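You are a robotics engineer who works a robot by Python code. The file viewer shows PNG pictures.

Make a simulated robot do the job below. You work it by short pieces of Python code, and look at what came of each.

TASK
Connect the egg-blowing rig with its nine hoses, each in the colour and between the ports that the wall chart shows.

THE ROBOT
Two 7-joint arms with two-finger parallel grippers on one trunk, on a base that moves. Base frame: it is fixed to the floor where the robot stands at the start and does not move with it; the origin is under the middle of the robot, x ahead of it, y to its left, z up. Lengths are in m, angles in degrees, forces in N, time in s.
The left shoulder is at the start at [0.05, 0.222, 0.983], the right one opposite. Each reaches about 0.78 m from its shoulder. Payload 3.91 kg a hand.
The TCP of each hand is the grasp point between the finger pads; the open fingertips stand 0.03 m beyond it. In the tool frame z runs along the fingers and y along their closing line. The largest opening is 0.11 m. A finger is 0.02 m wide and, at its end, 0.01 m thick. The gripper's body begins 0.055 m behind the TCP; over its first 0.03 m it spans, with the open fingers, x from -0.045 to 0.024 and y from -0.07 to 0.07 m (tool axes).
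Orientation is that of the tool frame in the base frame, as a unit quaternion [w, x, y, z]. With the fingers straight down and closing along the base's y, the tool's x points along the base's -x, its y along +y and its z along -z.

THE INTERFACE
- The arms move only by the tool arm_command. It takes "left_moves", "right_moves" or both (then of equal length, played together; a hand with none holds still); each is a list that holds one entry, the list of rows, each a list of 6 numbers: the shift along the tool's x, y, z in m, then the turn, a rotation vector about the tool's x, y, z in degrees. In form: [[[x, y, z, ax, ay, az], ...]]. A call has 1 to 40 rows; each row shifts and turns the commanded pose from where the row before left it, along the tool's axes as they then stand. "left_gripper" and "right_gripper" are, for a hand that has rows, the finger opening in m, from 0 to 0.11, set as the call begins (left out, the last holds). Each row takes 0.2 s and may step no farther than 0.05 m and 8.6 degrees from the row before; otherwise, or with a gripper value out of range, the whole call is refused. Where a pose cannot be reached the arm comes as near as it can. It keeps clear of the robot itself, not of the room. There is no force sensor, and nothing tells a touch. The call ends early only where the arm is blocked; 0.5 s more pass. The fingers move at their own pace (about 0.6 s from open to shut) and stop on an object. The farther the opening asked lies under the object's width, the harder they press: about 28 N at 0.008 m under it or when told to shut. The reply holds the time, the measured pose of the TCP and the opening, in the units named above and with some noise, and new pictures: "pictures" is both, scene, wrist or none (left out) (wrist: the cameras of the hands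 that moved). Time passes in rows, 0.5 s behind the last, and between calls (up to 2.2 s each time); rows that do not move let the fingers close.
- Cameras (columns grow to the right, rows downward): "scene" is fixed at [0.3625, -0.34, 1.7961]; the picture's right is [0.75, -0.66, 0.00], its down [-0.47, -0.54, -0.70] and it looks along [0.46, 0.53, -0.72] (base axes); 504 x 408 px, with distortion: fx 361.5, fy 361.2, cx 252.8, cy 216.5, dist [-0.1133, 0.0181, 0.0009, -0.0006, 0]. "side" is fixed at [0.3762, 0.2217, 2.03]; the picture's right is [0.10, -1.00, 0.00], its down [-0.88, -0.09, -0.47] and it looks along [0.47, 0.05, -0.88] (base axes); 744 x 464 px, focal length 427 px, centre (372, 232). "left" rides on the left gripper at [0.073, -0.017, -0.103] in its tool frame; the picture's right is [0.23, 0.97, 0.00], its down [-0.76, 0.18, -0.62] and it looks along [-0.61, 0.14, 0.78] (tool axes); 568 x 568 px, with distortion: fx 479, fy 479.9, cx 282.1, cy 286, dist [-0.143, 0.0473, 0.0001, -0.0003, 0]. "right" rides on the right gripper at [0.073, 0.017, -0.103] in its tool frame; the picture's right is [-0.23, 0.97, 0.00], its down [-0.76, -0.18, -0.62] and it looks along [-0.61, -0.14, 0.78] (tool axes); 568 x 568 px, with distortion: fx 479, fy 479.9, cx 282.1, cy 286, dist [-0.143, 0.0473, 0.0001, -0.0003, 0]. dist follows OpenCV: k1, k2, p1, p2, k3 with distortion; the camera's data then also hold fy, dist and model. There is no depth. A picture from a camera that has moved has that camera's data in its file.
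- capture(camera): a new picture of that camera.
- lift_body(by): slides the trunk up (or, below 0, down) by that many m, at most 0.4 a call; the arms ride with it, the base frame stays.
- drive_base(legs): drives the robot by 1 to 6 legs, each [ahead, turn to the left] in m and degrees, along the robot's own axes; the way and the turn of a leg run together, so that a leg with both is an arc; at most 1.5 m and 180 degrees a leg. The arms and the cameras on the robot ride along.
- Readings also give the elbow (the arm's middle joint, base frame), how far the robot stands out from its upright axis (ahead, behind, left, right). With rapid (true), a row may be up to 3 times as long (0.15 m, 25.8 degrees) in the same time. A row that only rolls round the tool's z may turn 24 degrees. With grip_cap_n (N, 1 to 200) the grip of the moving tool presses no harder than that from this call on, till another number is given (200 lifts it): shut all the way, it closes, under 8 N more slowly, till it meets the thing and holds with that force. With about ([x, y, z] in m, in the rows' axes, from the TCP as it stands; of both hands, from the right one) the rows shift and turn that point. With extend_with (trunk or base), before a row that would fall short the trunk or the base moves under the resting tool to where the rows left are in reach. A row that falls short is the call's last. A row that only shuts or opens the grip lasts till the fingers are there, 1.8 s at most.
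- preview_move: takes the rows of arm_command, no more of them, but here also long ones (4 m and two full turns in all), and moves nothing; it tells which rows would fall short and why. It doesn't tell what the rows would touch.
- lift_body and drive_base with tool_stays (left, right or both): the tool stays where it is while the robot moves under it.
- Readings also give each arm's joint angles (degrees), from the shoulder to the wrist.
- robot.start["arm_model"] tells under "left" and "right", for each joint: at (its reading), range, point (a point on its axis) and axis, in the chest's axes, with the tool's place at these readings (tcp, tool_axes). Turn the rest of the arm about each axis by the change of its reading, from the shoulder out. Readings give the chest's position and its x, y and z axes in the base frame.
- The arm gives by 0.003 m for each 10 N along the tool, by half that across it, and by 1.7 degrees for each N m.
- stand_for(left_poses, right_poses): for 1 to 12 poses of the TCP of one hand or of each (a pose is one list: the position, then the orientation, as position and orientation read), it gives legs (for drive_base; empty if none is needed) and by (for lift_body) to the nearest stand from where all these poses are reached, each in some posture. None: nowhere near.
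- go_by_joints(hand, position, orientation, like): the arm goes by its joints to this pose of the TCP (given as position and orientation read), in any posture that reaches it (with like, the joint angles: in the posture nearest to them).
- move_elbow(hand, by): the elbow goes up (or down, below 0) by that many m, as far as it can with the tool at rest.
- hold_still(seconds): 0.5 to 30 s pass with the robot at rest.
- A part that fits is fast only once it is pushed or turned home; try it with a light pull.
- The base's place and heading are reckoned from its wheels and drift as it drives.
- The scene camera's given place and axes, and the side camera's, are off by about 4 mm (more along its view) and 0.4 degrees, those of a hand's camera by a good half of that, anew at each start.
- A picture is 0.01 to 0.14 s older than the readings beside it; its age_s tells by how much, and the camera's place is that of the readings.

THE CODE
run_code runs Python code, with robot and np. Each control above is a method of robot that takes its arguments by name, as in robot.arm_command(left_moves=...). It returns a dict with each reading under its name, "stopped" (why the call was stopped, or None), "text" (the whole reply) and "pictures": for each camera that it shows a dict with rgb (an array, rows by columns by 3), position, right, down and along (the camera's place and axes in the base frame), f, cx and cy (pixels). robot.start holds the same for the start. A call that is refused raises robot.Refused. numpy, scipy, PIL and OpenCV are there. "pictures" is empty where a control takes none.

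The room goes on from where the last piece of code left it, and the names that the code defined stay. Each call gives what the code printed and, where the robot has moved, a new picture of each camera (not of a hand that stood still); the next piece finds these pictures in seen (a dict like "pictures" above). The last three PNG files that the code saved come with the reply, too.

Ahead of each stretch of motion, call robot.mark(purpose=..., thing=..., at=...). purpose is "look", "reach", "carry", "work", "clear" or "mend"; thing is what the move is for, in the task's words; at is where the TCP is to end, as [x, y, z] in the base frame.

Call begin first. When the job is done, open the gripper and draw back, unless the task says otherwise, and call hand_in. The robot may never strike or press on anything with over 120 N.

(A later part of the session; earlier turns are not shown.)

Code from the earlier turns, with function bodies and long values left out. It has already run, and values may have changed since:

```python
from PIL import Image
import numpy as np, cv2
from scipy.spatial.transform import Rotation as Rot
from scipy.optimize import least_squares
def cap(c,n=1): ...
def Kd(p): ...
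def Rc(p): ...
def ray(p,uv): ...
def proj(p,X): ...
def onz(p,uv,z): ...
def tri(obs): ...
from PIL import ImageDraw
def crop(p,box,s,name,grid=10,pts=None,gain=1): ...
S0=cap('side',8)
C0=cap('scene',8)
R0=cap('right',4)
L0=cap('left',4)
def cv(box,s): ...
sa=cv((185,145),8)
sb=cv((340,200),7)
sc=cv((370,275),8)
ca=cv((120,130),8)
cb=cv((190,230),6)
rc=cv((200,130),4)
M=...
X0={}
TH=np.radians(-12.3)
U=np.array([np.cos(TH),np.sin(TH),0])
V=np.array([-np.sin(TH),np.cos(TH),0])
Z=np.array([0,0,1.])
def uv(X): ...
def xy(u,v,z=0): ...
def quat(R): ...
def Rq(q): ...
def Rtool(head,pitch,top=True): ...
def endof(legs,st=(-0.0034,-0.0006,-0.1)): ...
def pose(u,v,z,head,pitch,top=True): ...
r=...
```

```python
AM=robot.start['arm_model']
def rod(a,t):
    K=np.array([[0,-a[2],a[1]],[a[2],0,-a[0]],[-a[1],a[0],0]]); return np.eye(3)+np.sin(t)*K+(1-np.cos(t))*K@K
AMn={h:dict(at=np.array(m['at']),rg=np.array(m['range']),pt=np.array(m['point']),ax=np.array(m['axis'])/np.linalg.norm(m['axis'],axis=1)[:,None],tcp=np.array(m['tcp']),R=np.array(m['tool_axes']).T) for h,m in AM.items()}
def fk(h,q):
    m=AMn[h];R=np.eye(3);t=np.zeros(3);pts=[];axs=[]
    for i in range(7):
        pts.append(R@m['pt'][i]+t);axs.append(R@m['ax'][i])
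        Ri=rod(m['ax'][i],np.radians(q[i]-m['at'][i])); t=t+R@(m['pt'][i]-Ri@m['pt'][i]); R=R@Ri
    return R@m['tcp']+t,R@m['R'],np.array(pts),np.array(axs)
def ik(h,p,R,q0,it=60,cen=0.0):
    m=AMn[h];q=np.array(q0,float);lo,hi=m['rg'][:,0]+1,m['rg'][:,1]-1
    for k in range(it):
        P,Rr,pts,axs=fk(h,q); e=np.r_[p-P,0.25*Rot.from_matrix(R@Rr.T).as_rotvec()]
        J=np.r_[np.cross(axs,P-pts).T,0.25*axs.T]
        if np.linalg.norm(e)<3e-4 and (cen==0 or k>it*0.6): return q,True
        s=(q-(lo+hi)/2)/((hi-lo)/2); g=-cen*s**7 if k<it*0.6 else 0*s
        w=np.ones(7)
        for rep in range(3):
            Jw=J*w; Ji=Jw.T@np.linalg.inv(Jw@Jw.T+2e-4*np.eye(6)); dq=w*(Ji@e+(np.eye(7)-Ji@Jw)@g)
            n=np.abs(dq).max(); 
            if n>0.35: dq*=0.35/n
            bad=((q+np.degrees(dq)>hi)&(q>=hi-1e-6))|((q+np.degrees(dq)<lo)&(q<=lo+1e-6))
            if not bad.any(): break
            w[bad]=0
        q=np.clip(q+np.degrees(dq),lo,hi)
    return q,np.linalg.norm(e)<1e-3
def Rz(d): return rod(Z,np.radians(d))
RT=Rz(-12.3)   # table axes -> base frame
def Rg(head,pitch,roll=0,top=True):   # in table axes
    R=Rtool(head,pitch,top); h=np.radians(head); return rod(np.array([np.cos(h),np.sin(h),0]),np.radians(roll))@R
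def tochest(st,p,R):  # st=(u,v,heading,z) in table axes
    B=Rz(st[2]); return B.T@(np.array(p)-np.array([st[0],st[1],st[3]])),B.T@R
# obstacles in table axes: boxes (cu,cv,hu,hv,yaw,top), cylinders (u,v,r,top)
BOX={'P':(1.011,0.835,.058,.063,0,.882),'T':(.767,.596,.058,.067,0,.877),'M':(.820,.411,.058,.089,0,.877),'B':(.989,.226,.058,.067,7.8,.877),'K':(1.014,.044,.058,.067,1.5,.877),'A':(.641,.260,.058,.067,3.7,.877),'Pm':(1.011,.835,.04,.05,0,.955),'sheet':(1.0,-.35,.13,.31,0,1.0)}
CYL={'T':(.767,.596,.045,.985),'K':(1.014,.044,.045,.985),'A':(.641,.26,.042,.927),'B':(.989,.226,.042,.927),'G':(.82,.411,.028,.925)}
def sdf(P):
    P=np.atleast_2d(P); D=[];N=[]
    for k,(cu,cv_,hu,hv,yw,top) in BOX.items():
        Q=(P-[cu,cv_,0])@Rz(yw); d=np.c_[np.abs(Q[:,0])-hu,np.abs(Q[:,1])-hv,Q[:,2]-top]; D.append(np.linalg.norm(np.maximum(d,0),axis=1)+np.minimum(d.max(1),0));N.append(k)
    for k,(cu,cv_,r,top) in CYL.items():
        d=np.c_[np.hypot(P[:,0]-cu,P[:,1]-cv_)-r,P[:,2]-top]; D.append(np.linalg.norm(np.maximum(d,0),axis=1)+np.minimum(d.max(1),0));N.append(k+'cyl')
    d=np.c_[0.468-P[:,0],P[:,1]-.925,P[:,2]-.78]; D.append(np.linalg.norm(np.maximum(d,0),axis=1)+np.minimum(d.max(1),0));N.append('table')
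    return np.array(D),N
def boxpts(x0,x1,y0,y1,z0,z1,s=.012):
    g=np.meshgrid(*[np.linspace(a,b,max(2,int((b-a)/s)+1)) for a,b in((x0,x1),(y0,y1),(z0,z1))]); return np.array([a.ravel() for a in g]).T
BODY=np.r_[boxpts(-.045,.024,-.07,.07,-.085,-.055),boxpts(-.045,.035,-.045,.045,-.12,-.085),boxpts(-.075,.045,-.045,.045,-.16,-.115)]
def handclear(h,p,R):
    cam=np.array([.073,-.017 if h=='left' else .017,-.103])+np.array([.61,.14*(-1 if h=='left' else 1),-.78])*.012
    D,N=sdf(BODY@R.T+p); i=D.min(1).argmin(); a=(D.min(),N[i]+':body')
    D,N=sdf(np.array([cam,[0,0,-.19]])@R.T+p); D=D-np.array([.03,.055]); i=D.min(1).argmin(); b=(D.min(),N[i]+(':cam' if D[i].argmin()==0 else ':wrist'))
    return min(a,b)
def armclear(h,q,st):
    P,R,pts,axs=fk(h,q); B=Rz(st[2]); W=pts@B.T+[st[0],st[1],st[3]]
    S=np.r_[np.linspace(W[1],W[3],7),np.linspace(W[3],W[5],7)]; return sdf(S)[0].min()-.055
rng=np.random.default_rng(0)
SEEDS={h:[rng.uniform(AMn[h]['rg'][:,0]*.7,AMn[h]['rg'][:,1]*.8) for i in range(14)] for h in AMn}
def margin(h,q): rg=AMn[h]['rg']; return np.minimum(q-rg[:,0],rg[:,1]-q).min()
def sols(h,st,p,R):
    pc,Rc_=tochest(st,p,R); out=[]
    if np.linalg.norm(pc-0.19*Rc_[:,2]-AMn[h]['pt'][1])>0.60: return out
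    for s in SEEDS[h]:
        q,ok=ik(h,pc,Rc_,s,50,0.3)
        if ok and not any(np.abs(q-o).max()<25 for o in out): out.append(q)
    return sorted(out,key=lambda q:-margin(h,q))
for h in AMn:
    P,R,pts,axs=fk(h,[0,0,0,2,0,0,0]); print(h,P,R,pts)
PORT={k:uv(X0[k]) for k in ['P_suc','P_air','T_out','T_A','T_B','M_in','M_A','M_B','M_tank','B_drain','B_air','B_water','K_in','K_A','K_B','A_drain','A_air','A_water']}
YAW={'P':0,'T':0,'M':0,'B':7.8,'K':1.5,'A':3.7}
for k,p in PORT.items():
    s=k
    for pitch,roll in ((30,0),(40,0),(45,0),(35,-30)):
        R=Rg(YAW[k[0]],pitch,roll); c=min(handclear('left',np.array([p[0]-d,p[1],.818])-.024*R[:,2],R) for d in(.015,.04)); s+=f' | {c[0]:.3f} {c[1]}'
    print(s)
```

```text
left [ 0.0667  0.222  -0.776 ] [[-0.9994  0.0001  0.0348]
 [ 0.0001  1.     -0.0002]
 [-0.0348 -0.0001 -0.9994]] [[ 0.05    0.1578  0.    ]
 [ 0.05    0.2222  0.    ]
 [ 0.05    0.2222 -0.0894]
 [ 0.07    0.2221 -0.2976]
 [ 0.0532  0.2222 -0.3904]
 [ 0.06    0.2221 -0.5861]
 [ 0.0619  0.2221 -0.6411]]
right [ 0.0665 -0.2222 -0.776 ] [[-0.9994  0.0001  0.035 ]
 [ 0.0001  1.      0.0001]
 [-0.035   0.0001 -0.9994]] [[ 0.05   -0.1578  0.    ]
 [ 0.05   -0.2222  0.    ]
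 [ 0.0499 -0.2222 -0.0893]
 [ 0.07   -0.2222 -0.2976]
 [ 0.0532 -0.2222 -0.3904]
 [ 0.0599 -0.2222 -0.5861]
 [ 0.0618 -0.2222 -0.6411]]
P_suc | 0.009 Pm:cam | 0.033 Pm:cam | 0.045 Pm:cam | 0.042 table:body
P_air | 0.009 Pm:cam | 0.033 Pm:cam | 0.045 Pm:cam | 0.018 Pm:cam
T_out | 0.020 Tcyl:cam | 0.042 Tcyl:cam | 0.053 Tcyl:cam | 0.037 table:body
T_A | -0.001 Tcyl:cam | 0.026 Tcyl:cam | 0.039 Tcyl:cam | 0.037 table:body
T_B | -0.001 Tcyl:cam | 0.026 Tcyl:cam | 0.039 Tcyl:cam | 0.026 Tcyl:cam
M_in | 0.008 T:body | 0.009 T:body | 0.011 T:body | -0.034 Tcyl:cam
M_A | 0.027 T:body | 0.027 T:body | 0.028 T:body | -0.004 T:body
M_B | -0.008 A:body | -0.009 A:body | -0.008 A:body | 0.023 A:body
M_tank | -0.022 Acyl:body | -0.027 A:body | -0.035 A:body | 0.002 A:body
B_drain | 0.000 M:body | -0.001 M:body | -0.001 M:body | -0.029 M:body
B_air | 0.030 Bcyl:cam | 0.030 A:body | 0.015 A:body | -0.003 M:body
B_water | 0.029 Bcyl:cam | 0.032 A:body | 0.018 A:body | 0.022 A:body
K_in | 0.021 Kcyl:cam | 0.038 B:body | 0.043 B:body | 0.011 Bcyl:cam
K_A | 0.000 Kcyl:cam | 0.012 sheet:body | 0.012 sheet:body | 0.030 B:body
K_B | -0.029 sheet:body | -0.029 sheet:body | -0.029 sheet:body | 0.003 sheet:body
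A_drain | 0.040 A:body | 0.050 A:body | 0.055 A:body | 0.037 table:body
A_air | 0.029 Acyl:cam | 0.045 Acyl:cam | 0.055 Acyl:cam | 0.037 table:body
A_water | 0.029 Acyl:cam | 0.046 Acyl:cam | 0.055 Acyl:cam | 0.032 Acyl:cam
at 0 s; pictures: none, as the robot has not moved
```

```python
for a,b in [((581,208),(438,287)),((541,290),(368.5,358))]: X,e=tri([(S0,a),(C0,b)]);print(uv(X),e)
print('mat',uv(onz(S0,(541,300),.79)),uv(onz(S0,(521,426),.79)))
TIPS={'bL1':sa(140,1447),'bL2':sa(243,1480),'rL1':sa(665,1487),'rL2':sa(852,1488),'y1':sa(822,565),'y2':sa(903,565),'bB1':sa(1043,580),'bB2':sa(1024,667),'wM1':sa(1412,1284),'wM2':sa(1384,1336),'wF1':sc(482,835),'wF2':sc(452,965),'rR1':sc(540,1025),'rR2':sc(587,1055),'bM1':sc(557,88),'bM2':sc(660,47),'bR1':sc(1092,92),'bR2':sc(1198,140)}
PL={}
for k,t in TIPS.items():
    a=uv(onz(S0,M[k][0],.787));b=uv(onz(S0,t,.787));d=b-a; PL[k]=(a,np.degrees(np.arctan2(d[1],d[0])))
    s=f'{k} {a} {PL[k][1]:.0f} {np.linalg.norm(d):.3f}'
    for pitch in (0,20,30,40):
        R=Rg(PL[k][1],pitch); c=handclear('left',a-.024*R[:,2],R); s+=f' | {c[0]:.3f} {c[1]}'
    print(s)
import time
def report(st,items):
    for name,p,R in items:
        s=f'{name:8s}'
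        for h in ('left','right'):
            Q=sols(h,st,p,R); s+=f' | {h[0]}:'
            for q in Q[:2]: s+=f' m{margin(h,q):.0f} c{armclear(h,q,st):.2f} {np.round(q).astype(int).tolist()}'
        print(s)
def pk(k,pitch,top=True,dz=0): R=Rg(PL[k][1],pitch,0,top); return (k,PL[k][0]-.024*R[:,2]+dz*Z,R)
def pt(k,pitch,roll=0,top=True,d=.015): R=Rg(YAW[k[0]],pitch,roll,top); return (k,np.array([PORT[k][0]-d,PORT[k][1],.818])-.024*R[:,2],R)
t=time.time()
report((.22,.43,0,1.15),[pk(k,35) for k in PL]+[pt(k,35) for k in PORT]); print(time.time()-t)
```

```text
[ 1.067  -0.0541  1.0468] [0.0008, 0.0008]
[ 0.919  -0.0534  0.7921] [0.0033, 0.0033]
mat [ 0.8912 -0.0585  0.79  ] [ 0.5225 -0.0528  0.79  ]
bL1 [0.5315 0.8881 0.787 ] -172 0.026 | 0.086 table:body | 0.066 table:body | 0.053 table:body | 0.039 table:body
bL2 [0.5338 0.8437 0.787 ] -178 0.027 | 0.086 table:body | 0.066 table:body | 0.053 table:body | 0.039 table:body
rL1 [0.578 0.698 0.787] -171 0.027 | 0.070 T:body | 0.019 T:body | 0.010 T:body | 0.011 T:body
rL2 [0.5985 0.6392 0.787 ] -157 0.028 | 0.042 T:body | 0.010 T:body | -0.007 T:body | -0.015 T:body
y1 [0.9097 0.7894 0.787 ] 13 0.023 | -0.043 Pm:cam | 0.007 Pm:cam | 0.034 Pm:cam | 0.035 T:body
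y2 [0.9206 0.7556 0.787 ] 16 0.023 | -0.041 Pm:cam | -0.002 Pm:cam | 0.011 T:body | 0.002 T:body
bB1 [0.9612 0.6816 0.787 ] 108 0.023 | 0.027 P:cam | 0.059 Pm:cam | 0.053 table:body | 0.039 table:body
bB2 [0.9186 0.6714 0.787 ] 103 0.025 | 0.023 T:body | 0.027 T:body | 0.030 T:body | 0.033 T:body
wM1 [0.704  0.4792 0.787 ] -76 0.023 | -0.011 M:body | -0.031 T:body | -0.043 T:body | -0.043 T:body
wM2 [0.6858 0.4885 0.787 ] -88 0.028 | -0.007 T:body | -0.031 T:body | -0.041 T:body | -0.043 T:body
wF1 [0.5627 0.2328 0.787 ] -85 0.026 | -0.031 Acyl:body | -0.031 Acyl:body | -0.031 Acyl:body | -0.032 A:body
wF2 [0.5182 0.231  0.787 ] -85 0.025 | -0.004 A:body | -0.003 A:body | -0.003 A:body | -0.003 A:body
rR1 [0.5371 0.1648 0.787 ] 164 0.027 | -0.011 A:body | -0.025 A:body | -0.024 A:body | -0.023 A:body
rR2 [0.5343 0.1473 0.787 ] 164 0.029 | -0.010 A:body | -0.009 A:body | -0.010 A:body | -0.010 A:body
bM1 [0.8226 0.2336 0.787 ] 33 0.025 | 0.017 M:body | 0.015 A:body | -0.003 A:body | -0.007 A:body
bM2 [0.853  0.1993 0.787 ] 35 0.023 | 0.016 Bcyl:cam | 0.042 A:body | 0.033 A:body | 0.024 A:body
bR1 [0.8821 0.0503 0.787 ] -2 0.023 | -0.019 Kcyl:cam | 0.021 sheet:body | 0.023 sheet:body | 0.031 sheet:body
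bR2 [0.8767 0.0081 0.787 ] -2 0.021 | -0.022 sheet:body | -0.001 sheet:body | 0.014 sheet:body | 0.027 sheet:body
bL1      | l: m21 c0.13 [73, 66, -104, 73, 101, -94, 13] m20 c0.13 [77, -3, 110, 73, 65, 84, 123] | r:
bL2      | l: m23 c0.13 [77, 63, -109, 81, 101, -92, 18] m11 c0.13 [65, 64, -92, 81, -85, 98, -161] | r:
rL1      | l: m28 c0.04 [79, 46, -110, 81, -69, 87, -141] m26 c0.04 [78, 46, -108, 80, 110, -89, 40] | r:
rL2      | l: m31 c0.01 [76, 42, -104, 78, 115, -84, 53] m20 c0.01 [61, 42, -80, 78, -79, 95, -123] | r:
y1       | l: m38 c0.07 [73, 31, -97, 40, -109, 37, 36] m37 c0.07 [64, 30, -70, 40, -127, 45, 31] | r:
y2       | l: m34 c0.03 [67, 24, -80, 36, -126, 45, 40] m34 c0.03 [69, 25, -86, 36, 59, -43, -138] | r:
bB1      | l: | r:
bB2      | l: | r:
wM1      | l: m56 c-0.01 [58, 36, -80, 88, -97, 49, -32] m41 c-0.01 [33, 22, -39, 88, -120, 74, -42] | r:
wM2      | l: m57 c-0.01 [54, 36, -74, 87, -92, 57, -48] m37 c-0.01 [34, 25, -41, 87, -113, 78, -53] | r:
wF1      | l: m23 c0.04 [42, 0, -75, 88, -134, 64, -8] m2 c0.04 [101, -21, -141, 88, 44, -5, -106] | r: m4 c0.04 [-1, -18, -16, 110, -57, -111, -101] m4 c0.04 [-2, -19, -16, 110, 122, 109, 79]
wF2      | l: m23 c0.06 [39, 0, -78, 95, -140, 66, -2] m15 c0.06 [85, -8, -122, 95, 54, -29, -137] | r: m5 c0.06 [-10, -18, -20, 118, -59, -110, -101] m4 c0.06 [-11, -19, -19, 118, 120, 109, 79]
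rR1      | l: | r: m29 c0.04 [72, 55, -102, 92, -73, 86, -130] m25 c0.04 [65, 55, -91, 92, 103, -90, 51]
rR2      | l: | r: m28 c0.06 [72, 57, -102, 92, -74, 87, -133] m25 c0.06 [67, 57, -94, 92, 103, -90, 48]
bM1      | l: | r: m50 c0.03 [56, 40, -71, 75, -114, 45, 0] m19 c-0.02 [31, -4, 13, 75, 14, -80, 136]
bM2      | l: | r: m60 c0.06 [63, 38, -79, 62, -95, 41, -18] m47 c0.06 [47, 31, -44, 62, -117, 55, -23]
bR1      | l: | r: m33 c0.09 [51, 35, -45, 51, -131, 49, 9] m19 c0.03 [54, -4, 54, 51, -21, -60, 140]
bR2      | l: | r: m44 c0.07 [59, 42, -64, 46, -112, 42, 4] m37 c0.07 [50, 36, -39, 46, -127, 49, -2]
P_suc    | l: | r:
P_air    | l: m10 c0.10 [74, 21, -92, 12, -77, 40, -14] m10 c0.09 [70, 20, -51, 12, -116, 44, -15] | r:
T_out    | l: m27 c0.10 [27, 46, -47, 117, 24, -77, -127] m27 c0.10 [55, 55, -81, 117, 30, -68, -108] | r:
T_A      | l: m28 c0.10 [29, 38, -49, 116, 19, -82, -125] m28 c0.10 [56, 47, -83, 116, 28, -73, -104] | r: m5 c0.07 [58, -18, -84, 64, 21, -85, -98] m4 c0.10 [74, -19, -105, 64, -136, 76, 96]
T_B      | l: m30 c0.10 [58, 40, -84, 114, 27, -78, -101] m28 c0.10 [30, 30, -51, 114, 14, -87, -125] | r: m14 c0.05 [53, -9, -79, 76, 16, -89, -101] m13 c0.10 [77, -10, -106, 76, -136, 76, 99]
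M_in     | l: m38 c0.08 [62, 22, -85, 95, 30, -77, -102] m29 c0.09 [40, 14, -56, 95, 12, -86, -125] | r: m26 c0.02 [53, 3, -74, 81, 19, -84, -110] m26 c0.07 [81, 3, -109, 81, -134, 68, 95]
M_A      | l: m36 c0.09 [62, 14, -85, 89, 29, -79, -101] m29 c0.09 [41, 7, -58, 89, 9, -86, -123] | r: m31 c0.02 [52, 11, -72, 88, 19, -84, -111] m27 c0.06 [80, 11, -108, 88, -137, 69, 94]
M_B      | l: m27 c0.06 [80, 4, -108, 82, -135, 69, 95] m24 c0.06 [44, 1, -61, 82, 8, -86, -120] | r: m32 c0.01 [51, 18, -71, 94, 21, -83, -113] m24 c0.04 [78, 19, -105, 94, -140, 69, 91]
M_tank   | l: m19 c0.03 [80, -4, -108, 74, -133, 69, 94] m18 c0.03 [49, -5, -66, 74, 11, -84, -115] | r: m35 c0.01 [50, 25, -70, 98, 23, -80, -114] m21 c0.03 [75, 27, -101, 98, -143, 69, 87]
B_drain  | l: | r: m31 c0.03 [63, 20, -66, 52, -133, 53, 26] m25 c0.05 [72, 22, -88, 52, 60, -45, -147]
B_air    | l: | r: m33 c0.05 [62, 23, -61, 50, -131, 52, 19] m19 c0.06 [73, 25, -90, 50, 67, -42, -153]
B_water  | l: | r: m36 c0.07 [61, 24, -56, 46, -128, 51, 10] m12 c0.02 [57, -11, 42, 46, -22, -61, 147]
K_in     | l: | r: m20 c0.08 [72, 2, 77, 22, -51, -47, 145] m20 c0.08 [67, 21, -51, 22, -121, 46, -7]
K_A      | l: | r:
K_B      | l: | r:
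A_drain  | l: m7 c0.12 [73, -16, -109, 93, 42, -94, -60] m7 c0.09 [20, -16, -69, 93, -21, -105, -113] | r: m6 c0.12 [21, 43, -62, 138, 6, -92, -113] m2 c0.12 [-24, -21, -13, 138, -20, -80, 169]
A_air    | l: m3 c0.10 [36, -20, -81, 82, -2, -105, -96] m2 c0.11 [64, -21, -102, 82, 33, -97, -70] | r: m4 c0.11 [18, 53, -57, 140, 10, -84, -113] m4 c0.11 [-21, -19, -3, 140, -11, -83, 164]
A_water  | l: | r: m4 c0.12 [-18, -17, 7, 140, -2, -86, 159] m4 c0.12 [12, 62, -50, 140, 14, -75, -114]
8.653116941452026
at 0 s; pictures: none, as the robot has not moved
```

```python
st0=robot.start
def overlay(p,box,s,name,lines,gain=1.3):
    im=crop(p,box,s,None,grid=10,gain=gain); d=ImageDraw.Draw(im)
    for L,col in lines:
        q=np.atleast_2d(proj(p,np.array(L))); q=(q-[box[0],box[1]]+.5)*s; d.line([tuple(a) for a in q],fill=col)
    im.save(name)
def rect(x0,x1,y0,y1,z): return np.array([[x0,y0,z],[x1,y0,z],[x1,y1,z],[x0,y1,z],[x0,y0,z]])
def handlines(p,R):
    L=[(rect(-.045,.024,-.07,.07,-.055),(0,255,0)),(rect(-.045,.024,-.045,.045,-.085),(0,255,255)),(rect(-.01,.01,-.055,.055,.03),(255,0,255)),(np.array([[0,0,0],[0,0,-.19]]),(255,255,0))]
    return [(a@R.T+p,c) for a,c in L]
overlay(C0,(0,200,90,335),10,'a.png',handlines(np.array(st0['left_position']),Rq(st0['left_orientation'])))
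overlay(C0,(80,290,200,408),10,'b.png',handlines(np.array(st0['right_position']),Rq(st0['right_orientation'])))
overlay(S0,(440,415,600,464),9,'c.png',handlines(np.array(st0['right_position']),Rq(st0['right_orientation'])))
```

```text
at 0 s; pictures: a.png, b.png, c.png
```

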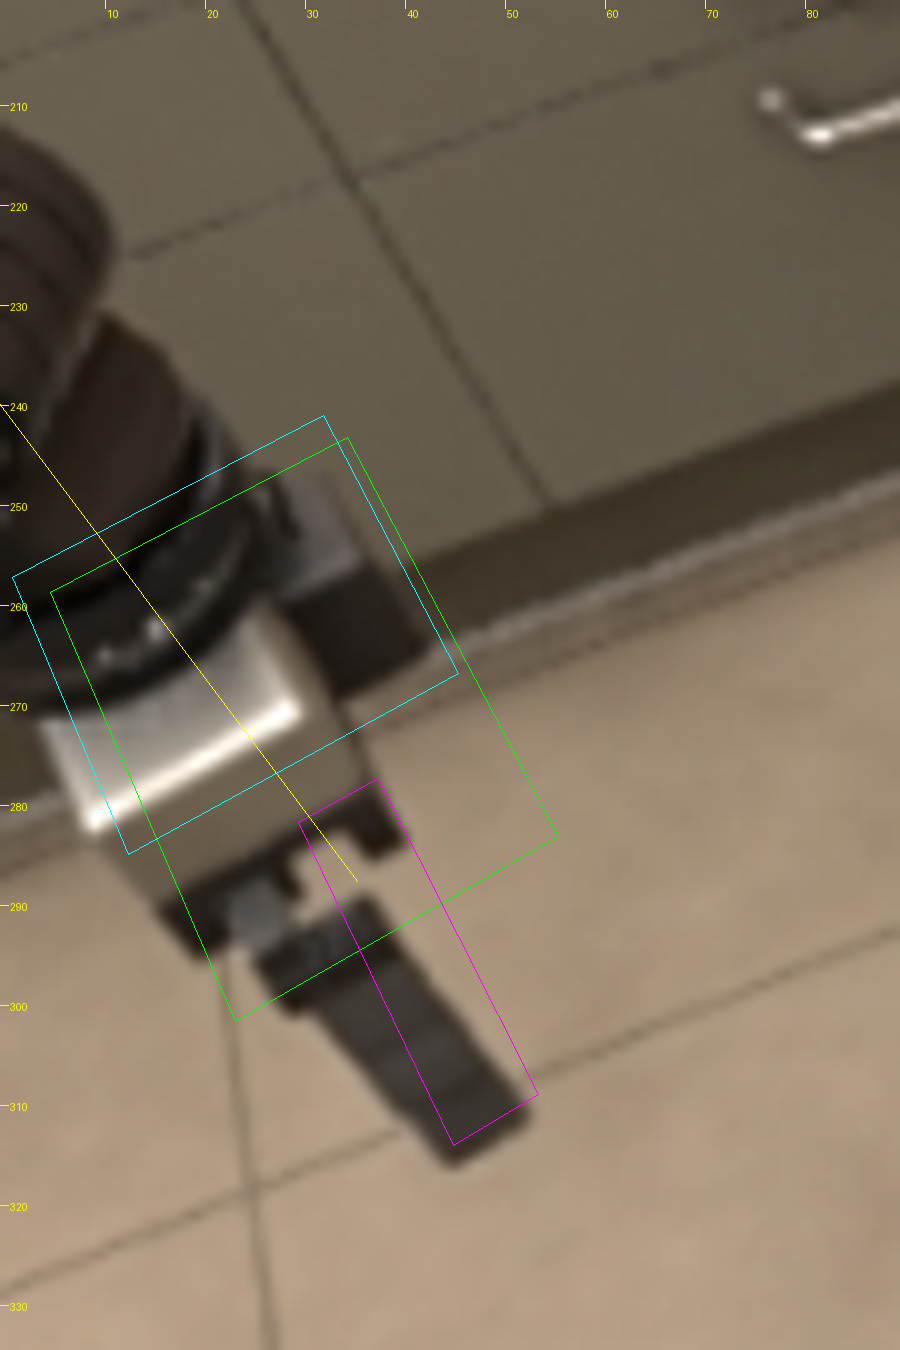

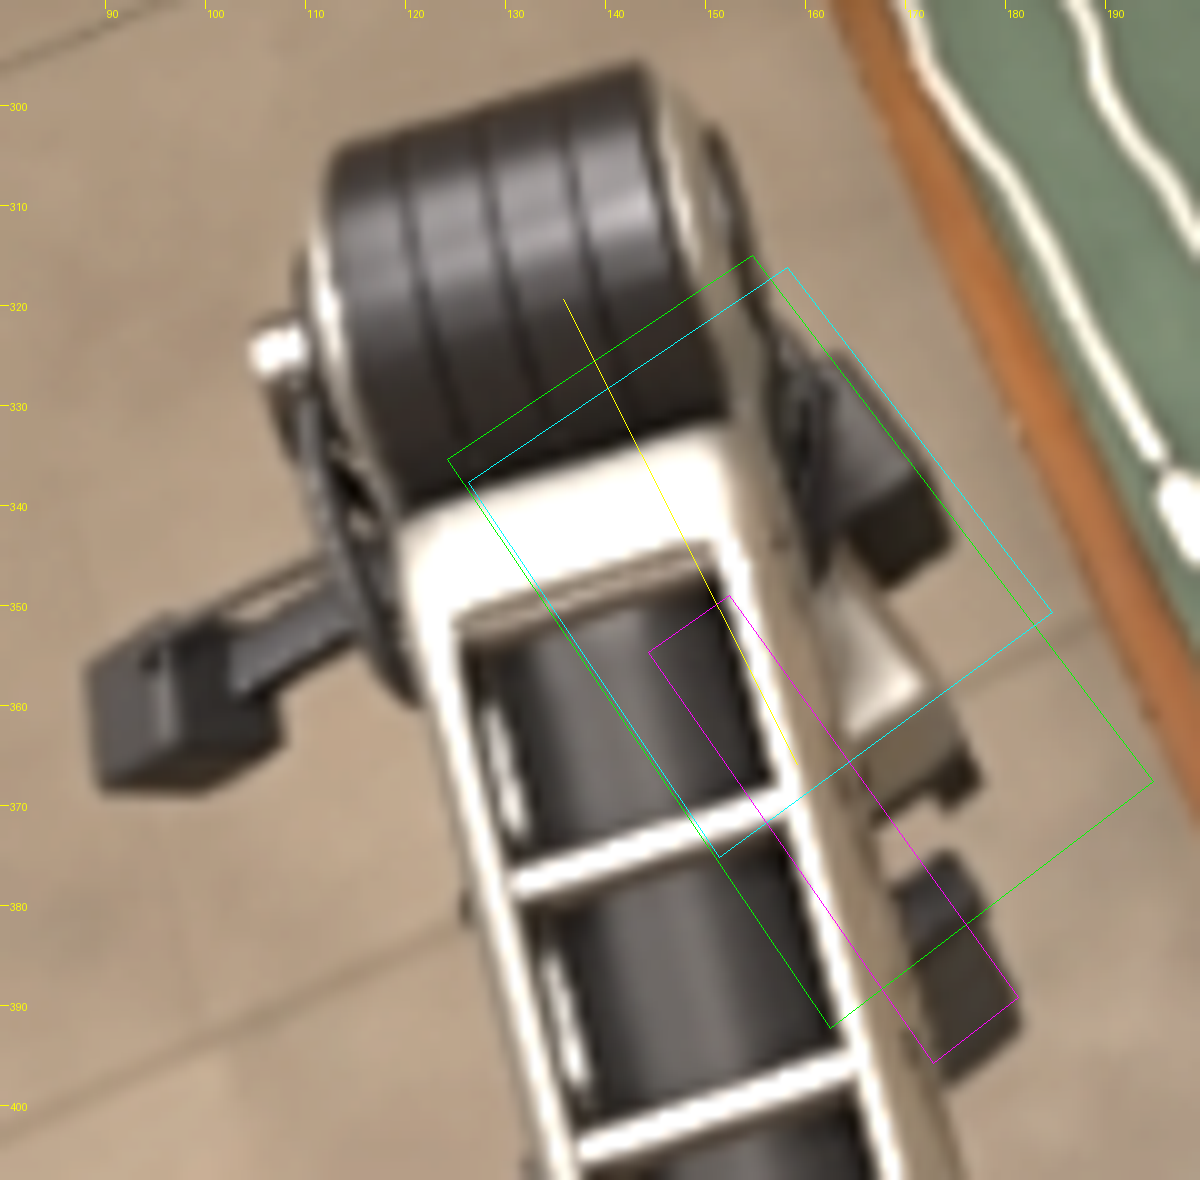

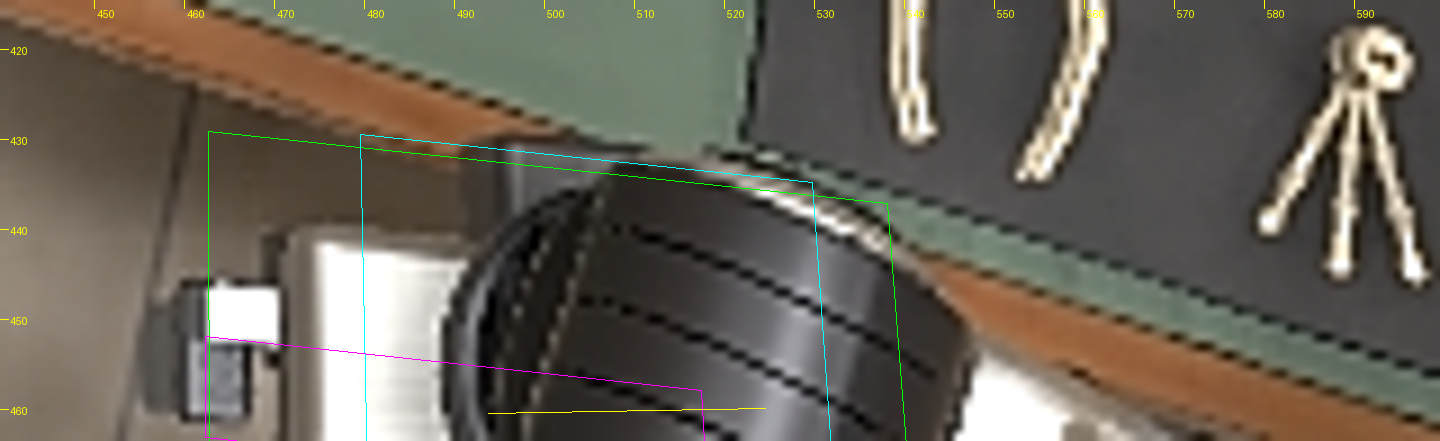

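```python
def cylpts(r,z0,z1): return np.array([[r*np.cos(a),r*np.sin(a),z] for a in np.linspace(0,2*np.pi,20,endpoint=False) for z in np.linspace(z0,z1,5)])
BODY=np.r_[boxpts(-.025,.025,-.055,.055,-.089,-.053),boxpts(-.046,-.024,-.022,.022,-.1,-.062),cylpts(.041,-.15,-.09),boxpts(-.012,.012,-.03,.03,-.053,-.03)]
def handclear(h,p,R):
    sg=-1 if h=='left' else 1
    cam=np.array([.073,.017*sg,-.103])+np.array([.61,.14*sg,-.78])*.012
    D,N=sdf(BODY@R.T+p); i=D.min(1).argmin(); a=(D.min(),N[i]+':body')
    D,N=sdf(np.array([cam,[0,0,-.19]])@R.T+p); D=D-np.array([.023,.055]); i=D.min(1).argmin(); b=(D.min(),N[i]+(':cam' if D[i].argmin()==0 else ':wrist'))
    return min(a,b)
BOX['sheet']=(1.02,-.37,.10,.317,0,.90); BOX['sheet2']=(1.06,-.37,.07,.317,0,1.05)
def ortho(p,name,u0=.44,u1=1.1,v0=-.12,v1=.96,z=.783,s=1400,gain=1.25,pts=None,step=.05):
    H=int((u1-u0)*s);W=int((v1-v0)*s); uu=u1-(np.arange(H)+.5)/s; vv=v1-(np.arange(W)+.5)/s
    G=uu[:,None,None]*U+vv[None,:,None]*V+z*Z
    K,d=Kd(p); Y=(G-p['position'])@np.linalg.inv(Rc(p)).T; zc=np.maximum(Y[...,2],1e-3); x=Y[...,0]/zc;y=Y[...,1]/zc; r2=x*x+y*y; f=1+d[0]*r2+d[1]*r2*r2
    mx=(x*f+2*d[2]*x*y+d[3]*(r2+2*x*x))*K[0,0]+K[0,2]; my=(y*f+d[2]*(r2+2*y*y)+2*d[3]*x*y)*K[1,1]+K[1,2]
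    im=cv2.remap(p['rgb'],mx.astype(np.float32),my.astype(np.float32),cv2.INTER_CUBIC)
    im=Image.fromarray(np.clip(im*float(gain),0,255).astype(np.uint8)); dr=ImageDraw.Draw(im)
    for a in np.arange(np.ceil(u0/step)*step,u1,step):
        dr.text((2,(u1-a)*s-5),f'{a:.2f}',fill=(255,255,0))
        for b in np.arange(np.ceil(v0/step)*step,v1,step): X,Yy=(v1-b)*s,(u1-a)*s; dr.ellipse([X-1,Yy-1,X+1,Yy+1],fill=(255,255,0))
    for b in np.arange(np.ceil(v0/step)*step,v1,step): dr.text(((v1-b)*s-10,2),f'{b:.2f}',fill=(255,255,0))
    if pts is not None:
        for q in pts: X,Yy=(v1-q[1])*s,(u1-q[0])*s; dr.line([(X-5,Yy),(X+5,Yy)],fill=(255,0,255)); dr.line([(X,Yy-5),(X,Yy+5)],fill=(255,0,255))
    if name: im.save(name)
    return im
ortho(S0,'a.png'); ortho(S0,'b.png',.46,1.0,.42,.95,s=2400); ortho(C0,'c.png',.46,1.0,.42,.95,s=2000)
for k in PL:
    s=k
    for pitch,top in ((0,False),(15,False),(25,True),(35,True),(45,True)):
        R=Rg(PL[k][1],pitch,0,top); c=handclear('left',PL[k][0]-.024*R[:,2],R); s+=f' | {c[0]:.3f} {c[1]}'
    print(s)
for k,p in PORT.items():
    s=k
    for pitch,roll,top in ((0,0,False),(15,0,False),(30,0,True),(40,0,True),(35,-25,True),(35,25,True)):
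        R=Rg(YAW[k[0]],pitch,roll,top); c=min(handclear(h,np.array([p[0]-d,p[1],.818])-.024*R[:,2],R) for d in(.015,.04) for h in AMn); s+=f' | {c[0]:.3f} {c[1]}'
    print(s)
```

```text
bL1 | 0.061 table:body | 0.056 table:body | 0.051 table:body | 0.044 table:body | 0.035 table:body
bL2 | 0.061 table:body | 0.056 table:body | 0.051 table:body | 0.044 table:body | 0.035 table:body
rL1 | 0.061 table:body | 0.055 T:cam | 0.045 T:body | 0.034 T:body | 0.021 T:body
rL2 | 0.045 T:cam | 0.022 T:cam | 0.016 T:body | 0.002 T:body | -0.005 T:body
y1 | -0.006 P:body | 0.017 P:body | 0.028 Pm:cam | 0.044 table:body | 0.035 table:body
y2 | -0.005 P:body | 0.014 P:body | 0.019 Pm:cam | 0.030 Tcyl:wrist | 0.017 Tcyl:wrist
bB1 | 0.040 P:body | 0.056 table:body | 0.051 table:body | 0.044 table:body | 0.035 table:body
bB2 | 0.038 T:body | 0.039 T:body | 0.042 T:body | 0.044 table:body | 0.035 table:body
wM1 | -0.001 M:body | -0.006 T:body | -0.017 T:body | -0.027 T:body | -0.031 T:body
wM2 | 0.013 T:body | -0.006 T:body | -0.017 T:body | -0.027 T:body | -0.029 T:body
wF1 | -0.016 Acyl:body | -0.022 A:body | -0.031 A:body | -0.031 A:body | -0.031 A:body
wF2 | 0.011 A:body | 0.011 A:body | 0.012 A:body | 0.012 A:body | 0.013 A:body
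rR1 | 0.009 A:body | -0.009 A:body | -0.011 A:body | -0.011 A:body | -0.011 A:body
rR2 | 0.014 A:body | 0.001 A:body | 0.000 A:body | 0.002 A:body | 0.002 A:body
bM1 | 0.029 M:body | 0.034 A:cam | 0.029 A:body | 0.016 A:body | 0.002 A:body
bM2 | 0.029 B:body | 0.051 B:body | 0.051 table:body | 0.044 table:body | 0.035 table:body
bR1 | 0.026 K:body | 0.050 K:body | 0.051 Kcyl:cam | 0.044 table:body | 0.035 table:body
bR2 | 0.021 sheet:body | 0.041 sheet:body | 0.051 table:body | 0.044 table:body | 0.035 table:body
P_suc | -0.012 Pm:body | 0.011 Pm:body | 0.016 Pm:cam | 0.040 Pm:cam | 0.033 Pm:cam | 0.023 Pm:cam
P_air | -0.012 Pm:body | 0.011 Pm:body | 0.016 Pm:cam | 0.040 Pm:cam | 0.023 Pm:cam | 0.034 Pm:cam
T_out | -0.011 Tcyl:body | 0.010 Tcyl:body | 0.008 Tcyl:cam | 0.034 Tcyl:cam | 0.036 T:body | 0.018 Tcyl:cam
T_A | -0.018 Tcyl:body | 0.006 Tcyl:body | 0.005 Tcyl:cam | 0.032 Tcyl:cam | 0.031 Tcyl:cam | 0.030 Tcyl:cam
T_B | -0.013 Tcyl:body | 0.009 Tcyl:body | 0.006 Tcyl:cam | 0.033 Tcyl:cam | 0.018 Tcyl:cam | 0.036 T:body
M_in | 0.002 M:body | 0.010 T:body | 0.008 T:body | 0.008 T:body | -0.019 Tcyl:cam | 0.035 T:body
M_A | -0.002 Gcyl:body | 0.017 M:body | 0.031 M:body | 0.040 M:body | 0.007 T:body | 0.013 A:body
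M_B | -0.001 Gcyl:body | 0.011 A:body | 0.006 A:body | 0.006 A:body | 0.033 A:body | -0.017 A:body
M_tank | 0.003 M:body | 0.002 A:body | -0.010 A:body | -0.016 A:body | 0.004 A:body | -0.038 A:body
B_drain | -0.006 Bcyl:body | 0.014 Bcyl:body | 0.013 M:body | 0.013 M:body | -0.013 M:body | 0.035 Bcyl:cam
B_air | -0.014 Bcyl:body | 0.010 Bcyl:body | 0.032 B:body | 0.041 B:body | 0.019 M:body | 0.037 B:body
B_water | -0.010 Bcyl:body | 0.011 Bcyl:body | 0.032 B:body | 0.041 B:body | 0.036 B:body | 0.036 B:body
K_in | -0.010 Kcyl:body | 0.011 Kcyl:body | 0.008 Kcyl:cam | 0.035 Kcyl:cam | 0.024 B:body | 0.018 Kcyl:cam
K_A | -0.017 Kcyl:body | 0.007 Kcyl:body | 0.006 Kcyl:cam | 0.033 Kcyl:cam | 0.033 Kcyl:cam | 0.014 sheet:body
K_B | -0.012 Kcyl:body | -0.000 sheet:body | -0.000 sheet:body | 0.007 sheet:body | 0.018 Kcyl:cam | -0.000 sheet:body
A_drain | -0.008 Acyl:body | 0.013 Acyl:body | 0.031 A:body | 0.040 A:body | 0.036 A:body | 0.036 Acyl:cam
A_air | -0.015 Acyl:body | 0.009 Acyl:body | 0.031 A:body | 0.040 A:body | 0.036 A:body | 0.036 A:body
A_water | -0.009 Acyl:body | 0.012 Acyl:body | 0.032 A:body | 0.041 A:body | 0.036 A:body | 0.036 A:body
at 0 s; pictures: a.png, b.png, c.png
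```

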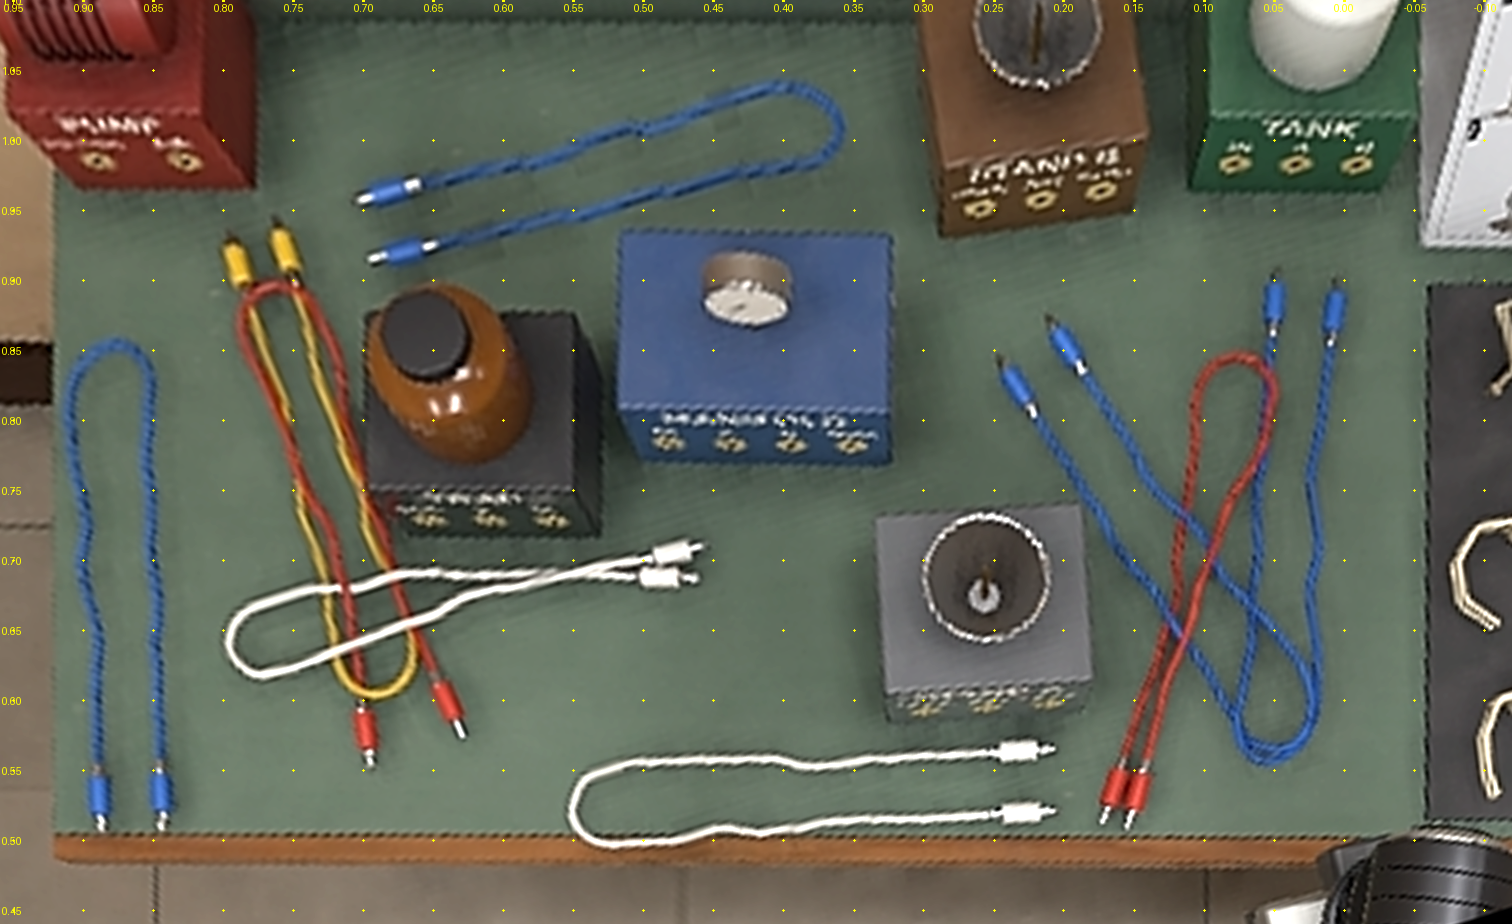

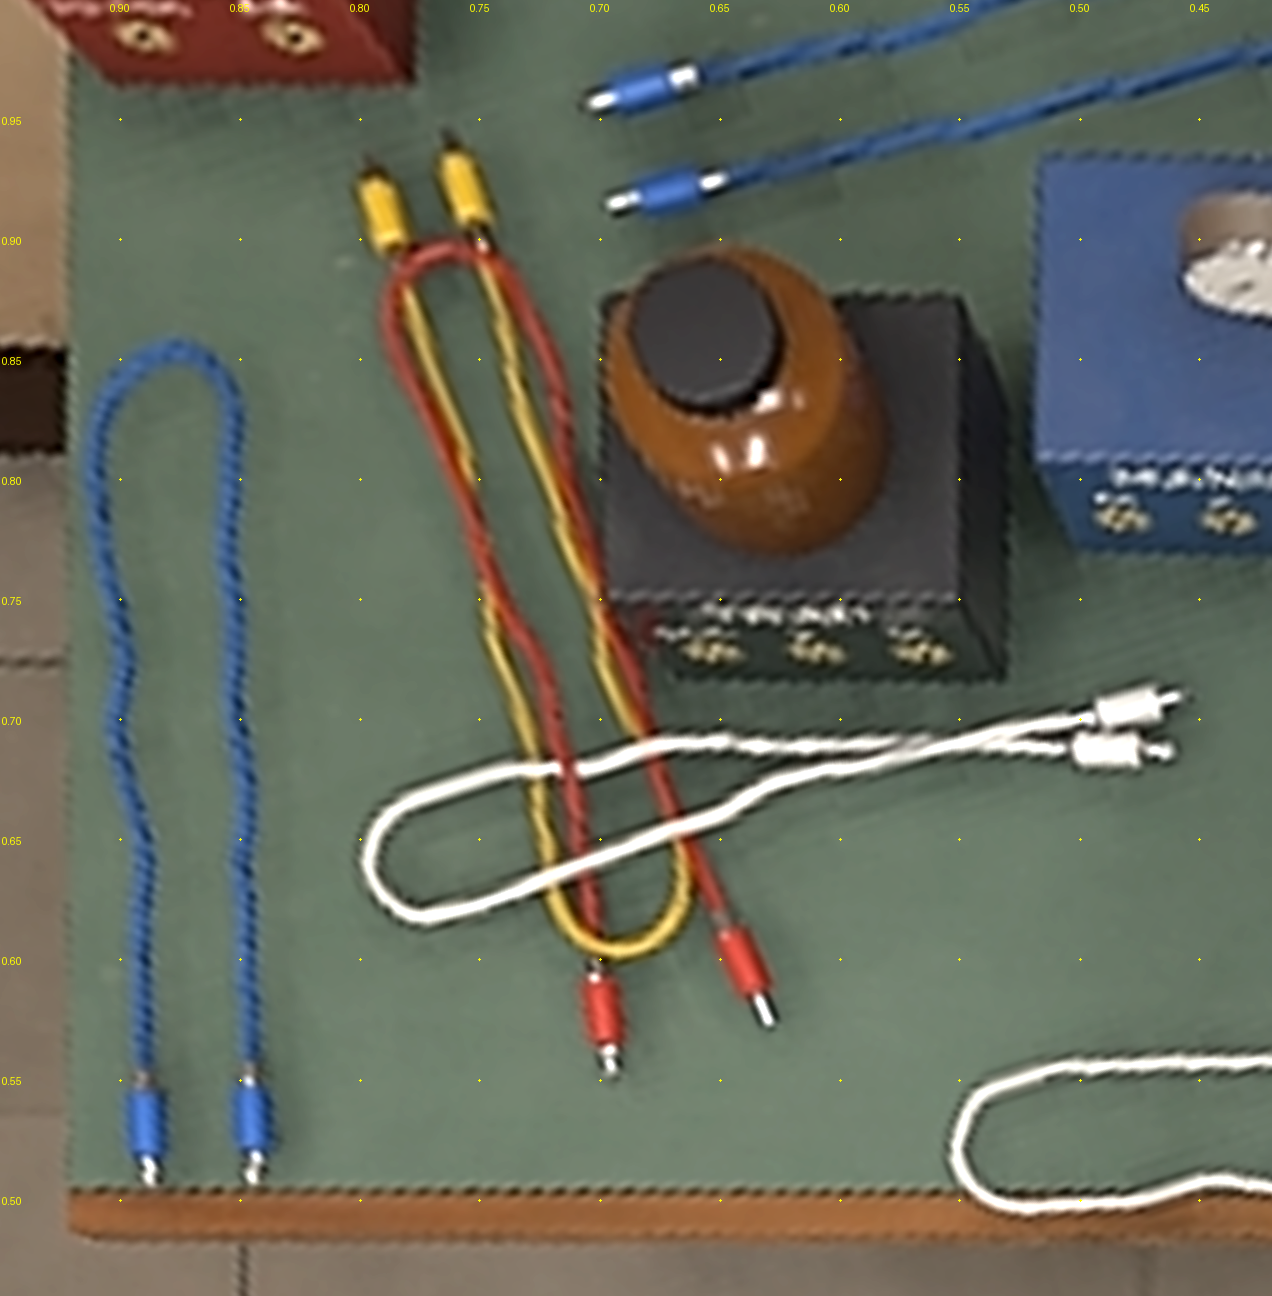

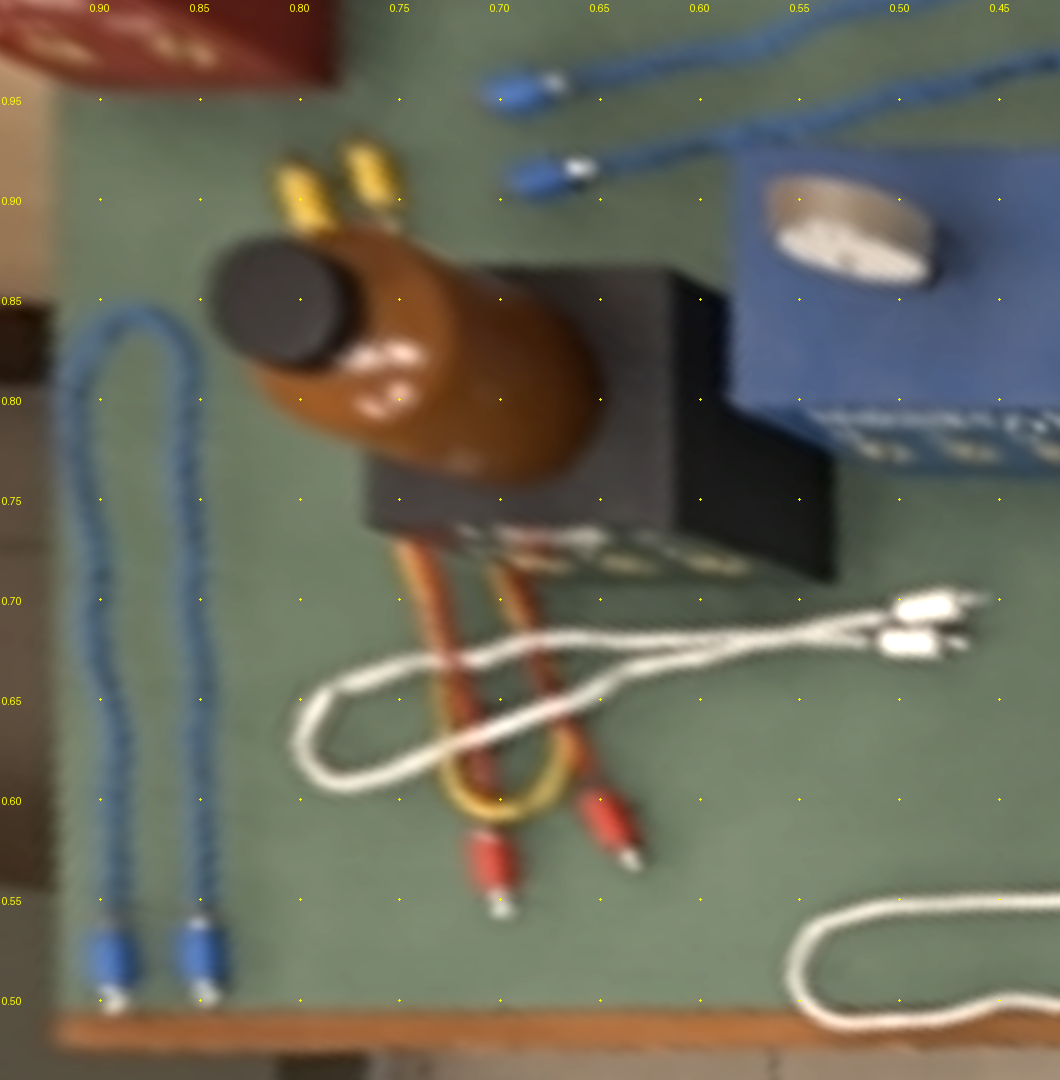

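```python
SD={'left':[[60,40,-80,80,-110,55,0],[70,55,-100,80,-75,85,-130],[70,5,-100,85,-135,70,90]],'right':[[60,30,-70,60,-120,50,0],[70,55,-100,90,-73,86,-130],[78,10,-105,85,-137,69,94]]}
def best(h,st,p,R):
    pc,Rc_=tochest(st,p,R); b=(-9,None)
    if np.linalg.norm(pc-0.19*Rc_[:,2]-AMn[h]['pt'][1])>0.585: return b
    for s in SD[h]:
        q,ok=ik(h,pc,Rc_,s,30,0.3)
        if ok and q[5]>0:
            m=margin(h,q)
            if armclear(h,q,st)<0.015: m=min(m,0)
            if m>b[0]: b=(m,q)
    return b
def fr(name,u,v,head,pitch): R=Rg(head,pitch); return (name,np.array([u,v,.787])-.024*R[:,2],R)
G1=[pk('bM2',38),pt('B_air',38),pk('bM1',30),pt('M_B',30,-20),fr('rR2',.534,.147,155,35),pt('B_drain',35,15),pt('T_B',35),pk('bR1',38),pt('K_in',38),pk('bR2',28),pt('M_tank',28,-35),pt('K_B',40,-20),pt('K_A',40),pk('wF2',40),fr('wF1',.56,.38,-90,40)]
print([g[0] for g in G1])
t=time.time()
for u in (.22,.29):
  for v in (.3,.4):
    for hd in (0,20,40):
      for z in (1.12,):
        st=(u,v,hd,z); print(st,[int(best('right',st,p,R)[0]) for n,p,R in G1])
print(time.time()-t)
G2=[pk('wF2',38),pt('A_water',38),pk('bL1',35),pk('bL2',35),pt('A_air',35),pt('M_A',35),pk('rL1',35),pk('rL2',30),pt('A_drain',30),pt('T_A',35),pk('y1',38),pt('P_suc',38),pt('T_out',38),pk('bB1',35),pk('bB2',35),pt('M_in',35,20)]
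print([g[0] for g in G2])
for st in [(.12,.42,-20,1.15),(.16,.42,-20,1.15),(.16,.35,-10,1.15),(.12,.42,-35,1.15),(.2,.42,-20,1.15),(.29,.4,-25,1.1),(.29,.4,-40,1.1)]:
    print(st,[int(best('left',st,p,R)[0]) for n,p,R in G2])
```

```text
['bM2', 'B_air', 'bM1', 'M_B', 'rR2', 'B_drain', 'T_B', 'bR1', 'K_in', 'bR2', 'M_tank', 'K_B', 'K_A', 'wF2', 'wF1']
(0.22, 0.3, 0, 1.12) [47, 34, 46, 4, 33, 32, -9, 38, 44, 48, 1, 38, 45, 3, -9]
(0.22, 0.3, 20, 1.12) [43, 33, 43, 26, 27, 45, 11, 27, 40, 47, 19, 26, 41, 18, 3]
(0.22, 0.3, 40, 1.12) [32, 27, 32, 21, 17, 37, 28, 21, 36, 44, 15, 22, 36, 14, 16]
(0.22, 0.4, 0, 1.12) [58, 46, 50, 24, 28, 46, 8, 46, 39, 45, 21, 36, 35, 3, -9]
(0.22, 0.4, 20, 1.12) [54, 37, 46, 26, 31, 48, 30, 40, 47, 59, 19, 34, 51, 13, 10]
(0.22, 0.4, 40, 1.12) [43, 32, 35, 19, 25, 47, 24, 35, 46, 41, 12, 31, 45, 1, 17]
(0.29, 0.3, 0, 1.12) [40, 33, 42, 7, 27, 43, -9, 25, 39, 46, 5, 25, 38, 12, -9]
(0.29, 0.3, 20, 1.12) [28, 24, 31, 23, 13, 32, 9, 17, 29, 40, 17, 17, 28, 20, 12]
(0.29, 0.3, 40, 1.12) [12, 18, 17, 18, 5, 24, 23, 9, 24, 34, 14, 12, 23, 10, 19]
(0.29, 0.4, 0, 1.12) [48, 36, 46, 23, 30, 48, 8, 35, 46, 48, 19, 30, 46, 17, 8]
(0.29, 0.4, 20, 1.12) [36, 26, 30, 22, 18, 39, 25, 26, 39, 52, 17, 22, 42, 6, 18]
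(0.29, 0.4, 40, 1.12) [28, 20, 20, 14, 14, 30, 18, 23, 35, 31, 10, 18, 33, -9, 20]
5.26850152015686
['wF2', 'A_water', 'bL1', 'bL2', 'A_air', 'M_A', 'rL1', 'rL2', 'A_drain', 'T_A', 'y1', 'P_suc', 'T_out', 'bB1', 'bB2', 'M_in']
(0.12, 0.42, -20, 1.15) [38, 19, -9, -9, 26, 27, 21, 0, 30, 19, -9, -9, 14, -9, -9, 29]
(0.16, 0.42, -20, 1.15) [28, 17, -9, 3, 23, 24, 26, 0, 27, 14, 43, -9, 9, -9, -9, 28]
(0.16, 0.35, -10, 1.15) [36, 19, -9, -9, 25, 25, 16, 0, 29, 20, -9, -9, 17, -9, -9, 26]
(0.12, 0.42, -35, 1.15) [26, 25, -9, -9, 24, 22, 19, 0, 25, 13, 39, -9, 6, -9, -9, 24]
(0.2, 0.42, -20, 1.15) [20, 14, -9, 5, 20, 21, 30, 0, 23, 9, 43, 34, 3, -9, -9, 27]
(0.29, 0.4, -25, 1.1) [0, 8, -9, 3, 14, 10, 25, 0, 15, -9, 31, 50, -9, -9, 0, 13]
(0.29, 0.4, -40, 1.1) [-9, 8, -9, -9, 4, -9, 22, 0, 2, -9, 27, -9, -9, 0, 0, 0]
at 0 s; pictures: none, as the robot has not moved
```

```python
def rd(n=6,c='right'):
    rs=[robot.capture(camera=c) for i in range(n)]; return rs
rs=rd(8); print(np.std([r['right_position'] for r in rs],0),np.std([r['right_orientation'] for r in rs],0),np.std([r['pictures']['right']['position'] for r in rs],0),np.std([r['robot x, y, heading'] for r in rs],0))
st=np.mean([r['robot x, y, heading'] for r in rs],0); print(st)
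goal=xy(.22,.40); gh=20-12.3
def legs_of(a): return [[0.10,float(a[0])],[float(a[1]),0.0],[0.10,float(gh-st[2]-a[0])]]
s=least_squares(lambda a:np.array(endof(legs_of(a),st)[:2])-goal[:2],[55,.27]); legs=legs_of(s.x); print(legs,endof(legs,st),goal)
robot.mark(purpose='reach',thing='blue hose plug',at=[float(x) for x in xy(.84,.19,.81)])
r=robot.lift_body(by=0.14); print(r['text'])
r=robot.drive_base(legs=legs); print(r['text'])
```

```text
Traceback (most recent call last):
  File "code12", line 4, in <module>
    rs=rd(8); print(np.std([r['right_position'] for r in rs],0),np.std([r['right_orientation'] for r in rs],0),np.std([r['pictures']['right']['position'] for r in rs],0),np.std([r['robot x, y, heading'] for r in rs],0))
                            ~^^^^^^^^^^^^^^^^^^
KeyError: 'right_position'
at 0 s; pictures: none, as the robot has not moved
```

```python
print(rs[0].keys(), rs[0]['text'])
print(np.std([r['pictures']['right']['position'] for r in rs],0),np.std([r['pictures']['right']['along'] for r in rs],0))
st=np.array([0,0,0.])
goal=xy(.22,.40); gh=20-12.3
def legs_of(a): return [[0.10,float(a[0])],[float(a[1]),0.0],[0.10,float(gh-st[2]-a[0])]]
s=least_squares(lambda a:np.array(endof(legs_of(a),st)[:2])-goal[:2],[55,.27]); legs=legs_of(s.x); print(legs,endof(legs,st),goal)
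robot.mark(purpose='reach',thing='blue hose plug',at=[float(x) for x in xy(.84,.19,.81)])
r=robot.lift_body(by=0.14); print(r['text'])
r=robot.drive_base(legs=legs); print(r['text']); LAST=r
```

```text
dict_keys(['stopped', 'text', 'taken', 'pictures']) taken
[0. 0. 0.] [0. 0. 0.]
[[0.1, 60.36052231445964], [0.27838328136534285, 0.0], [0.1, -52.66052231445964]] (np.float64(0.3001621808735926), np.float64(0.3439515447837652), np.float64(7.699999999999996)) [0.3002 0.344  0.    ]
time: 2.3
left_position: [0.2748, 0.295, 1.2765]
left_orientation: [0.0, 0.0, 1.0, 0.0]
left_gripper_width: 0.11
left_joint angles: [1.4, 132.4, 40.7, 96.9, -36.6, 114.5, -144.7]
left_elbow: [0.059, 0.4326, 1.3304]
right_position: [0.4039, -0.0132, 1.2327]
right_orientation: [0.0, 0.0, 1.0, 0.0]
right_gripper_width: 0.11
right_joint angles: [124.0, 8.2, -79.3, 67.6, -62.1, 115.3, -111.0]
right_elbow: [0.295, -0.2458, 1.2911]
trunk travel left (down, up): [-0.365, 0.117]
robot x, y, heading: [-0.0034, -0.0006, -0.1]
stands out: [0.448, 0.293, 0.507, 0.313]
chest position: [0.0002, 0.0008, 1.1211]
chest axes: [[1.0, 0.0, 0.0], [0.0, 1.0, 0.0], [0.0, 0.0, 1.0]]
time: 9.5
left_position: [0.5472, 0.6787, 1.2761]
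left_orientation: [0.001, -0.061, 0.998, 0.0]
left_gripper_width: 0.11
left_joint angles: [1.5, 132.4, 40.8, 96.9, -36.6, 114.5, -144.7]
left_elbow: [0.3166, 0.79, 1.3312]
right_position: [0.7115, 0.3898, 1.2324]
right_orientation: [0.0, -0.061, 0.998, 0.0]
right_gripper_width: 0.11
right_joint angles: [124.0, 8.3, -79.2, 67.5, -62.2, 115.3, -111.1]
right_elbow: [0.6323, 0.1439, 1.2911]
trunk travel left (down, up): [-0.364, 0.119]
robot x, y, heading: [0.309, 0.3513, 6.8]
stands out: [0.448, 0.293, 0.507, 0.313]
chest position: [0.3118, 0.3516, 1.1214]
chest axes: [[0.9925, 0.122, -0.0001], [-0.122, 0.9925, 0.0001], [0.0001, -0.0001, 1.0]]
at 10 s; pictures: scene, right, left, side
```

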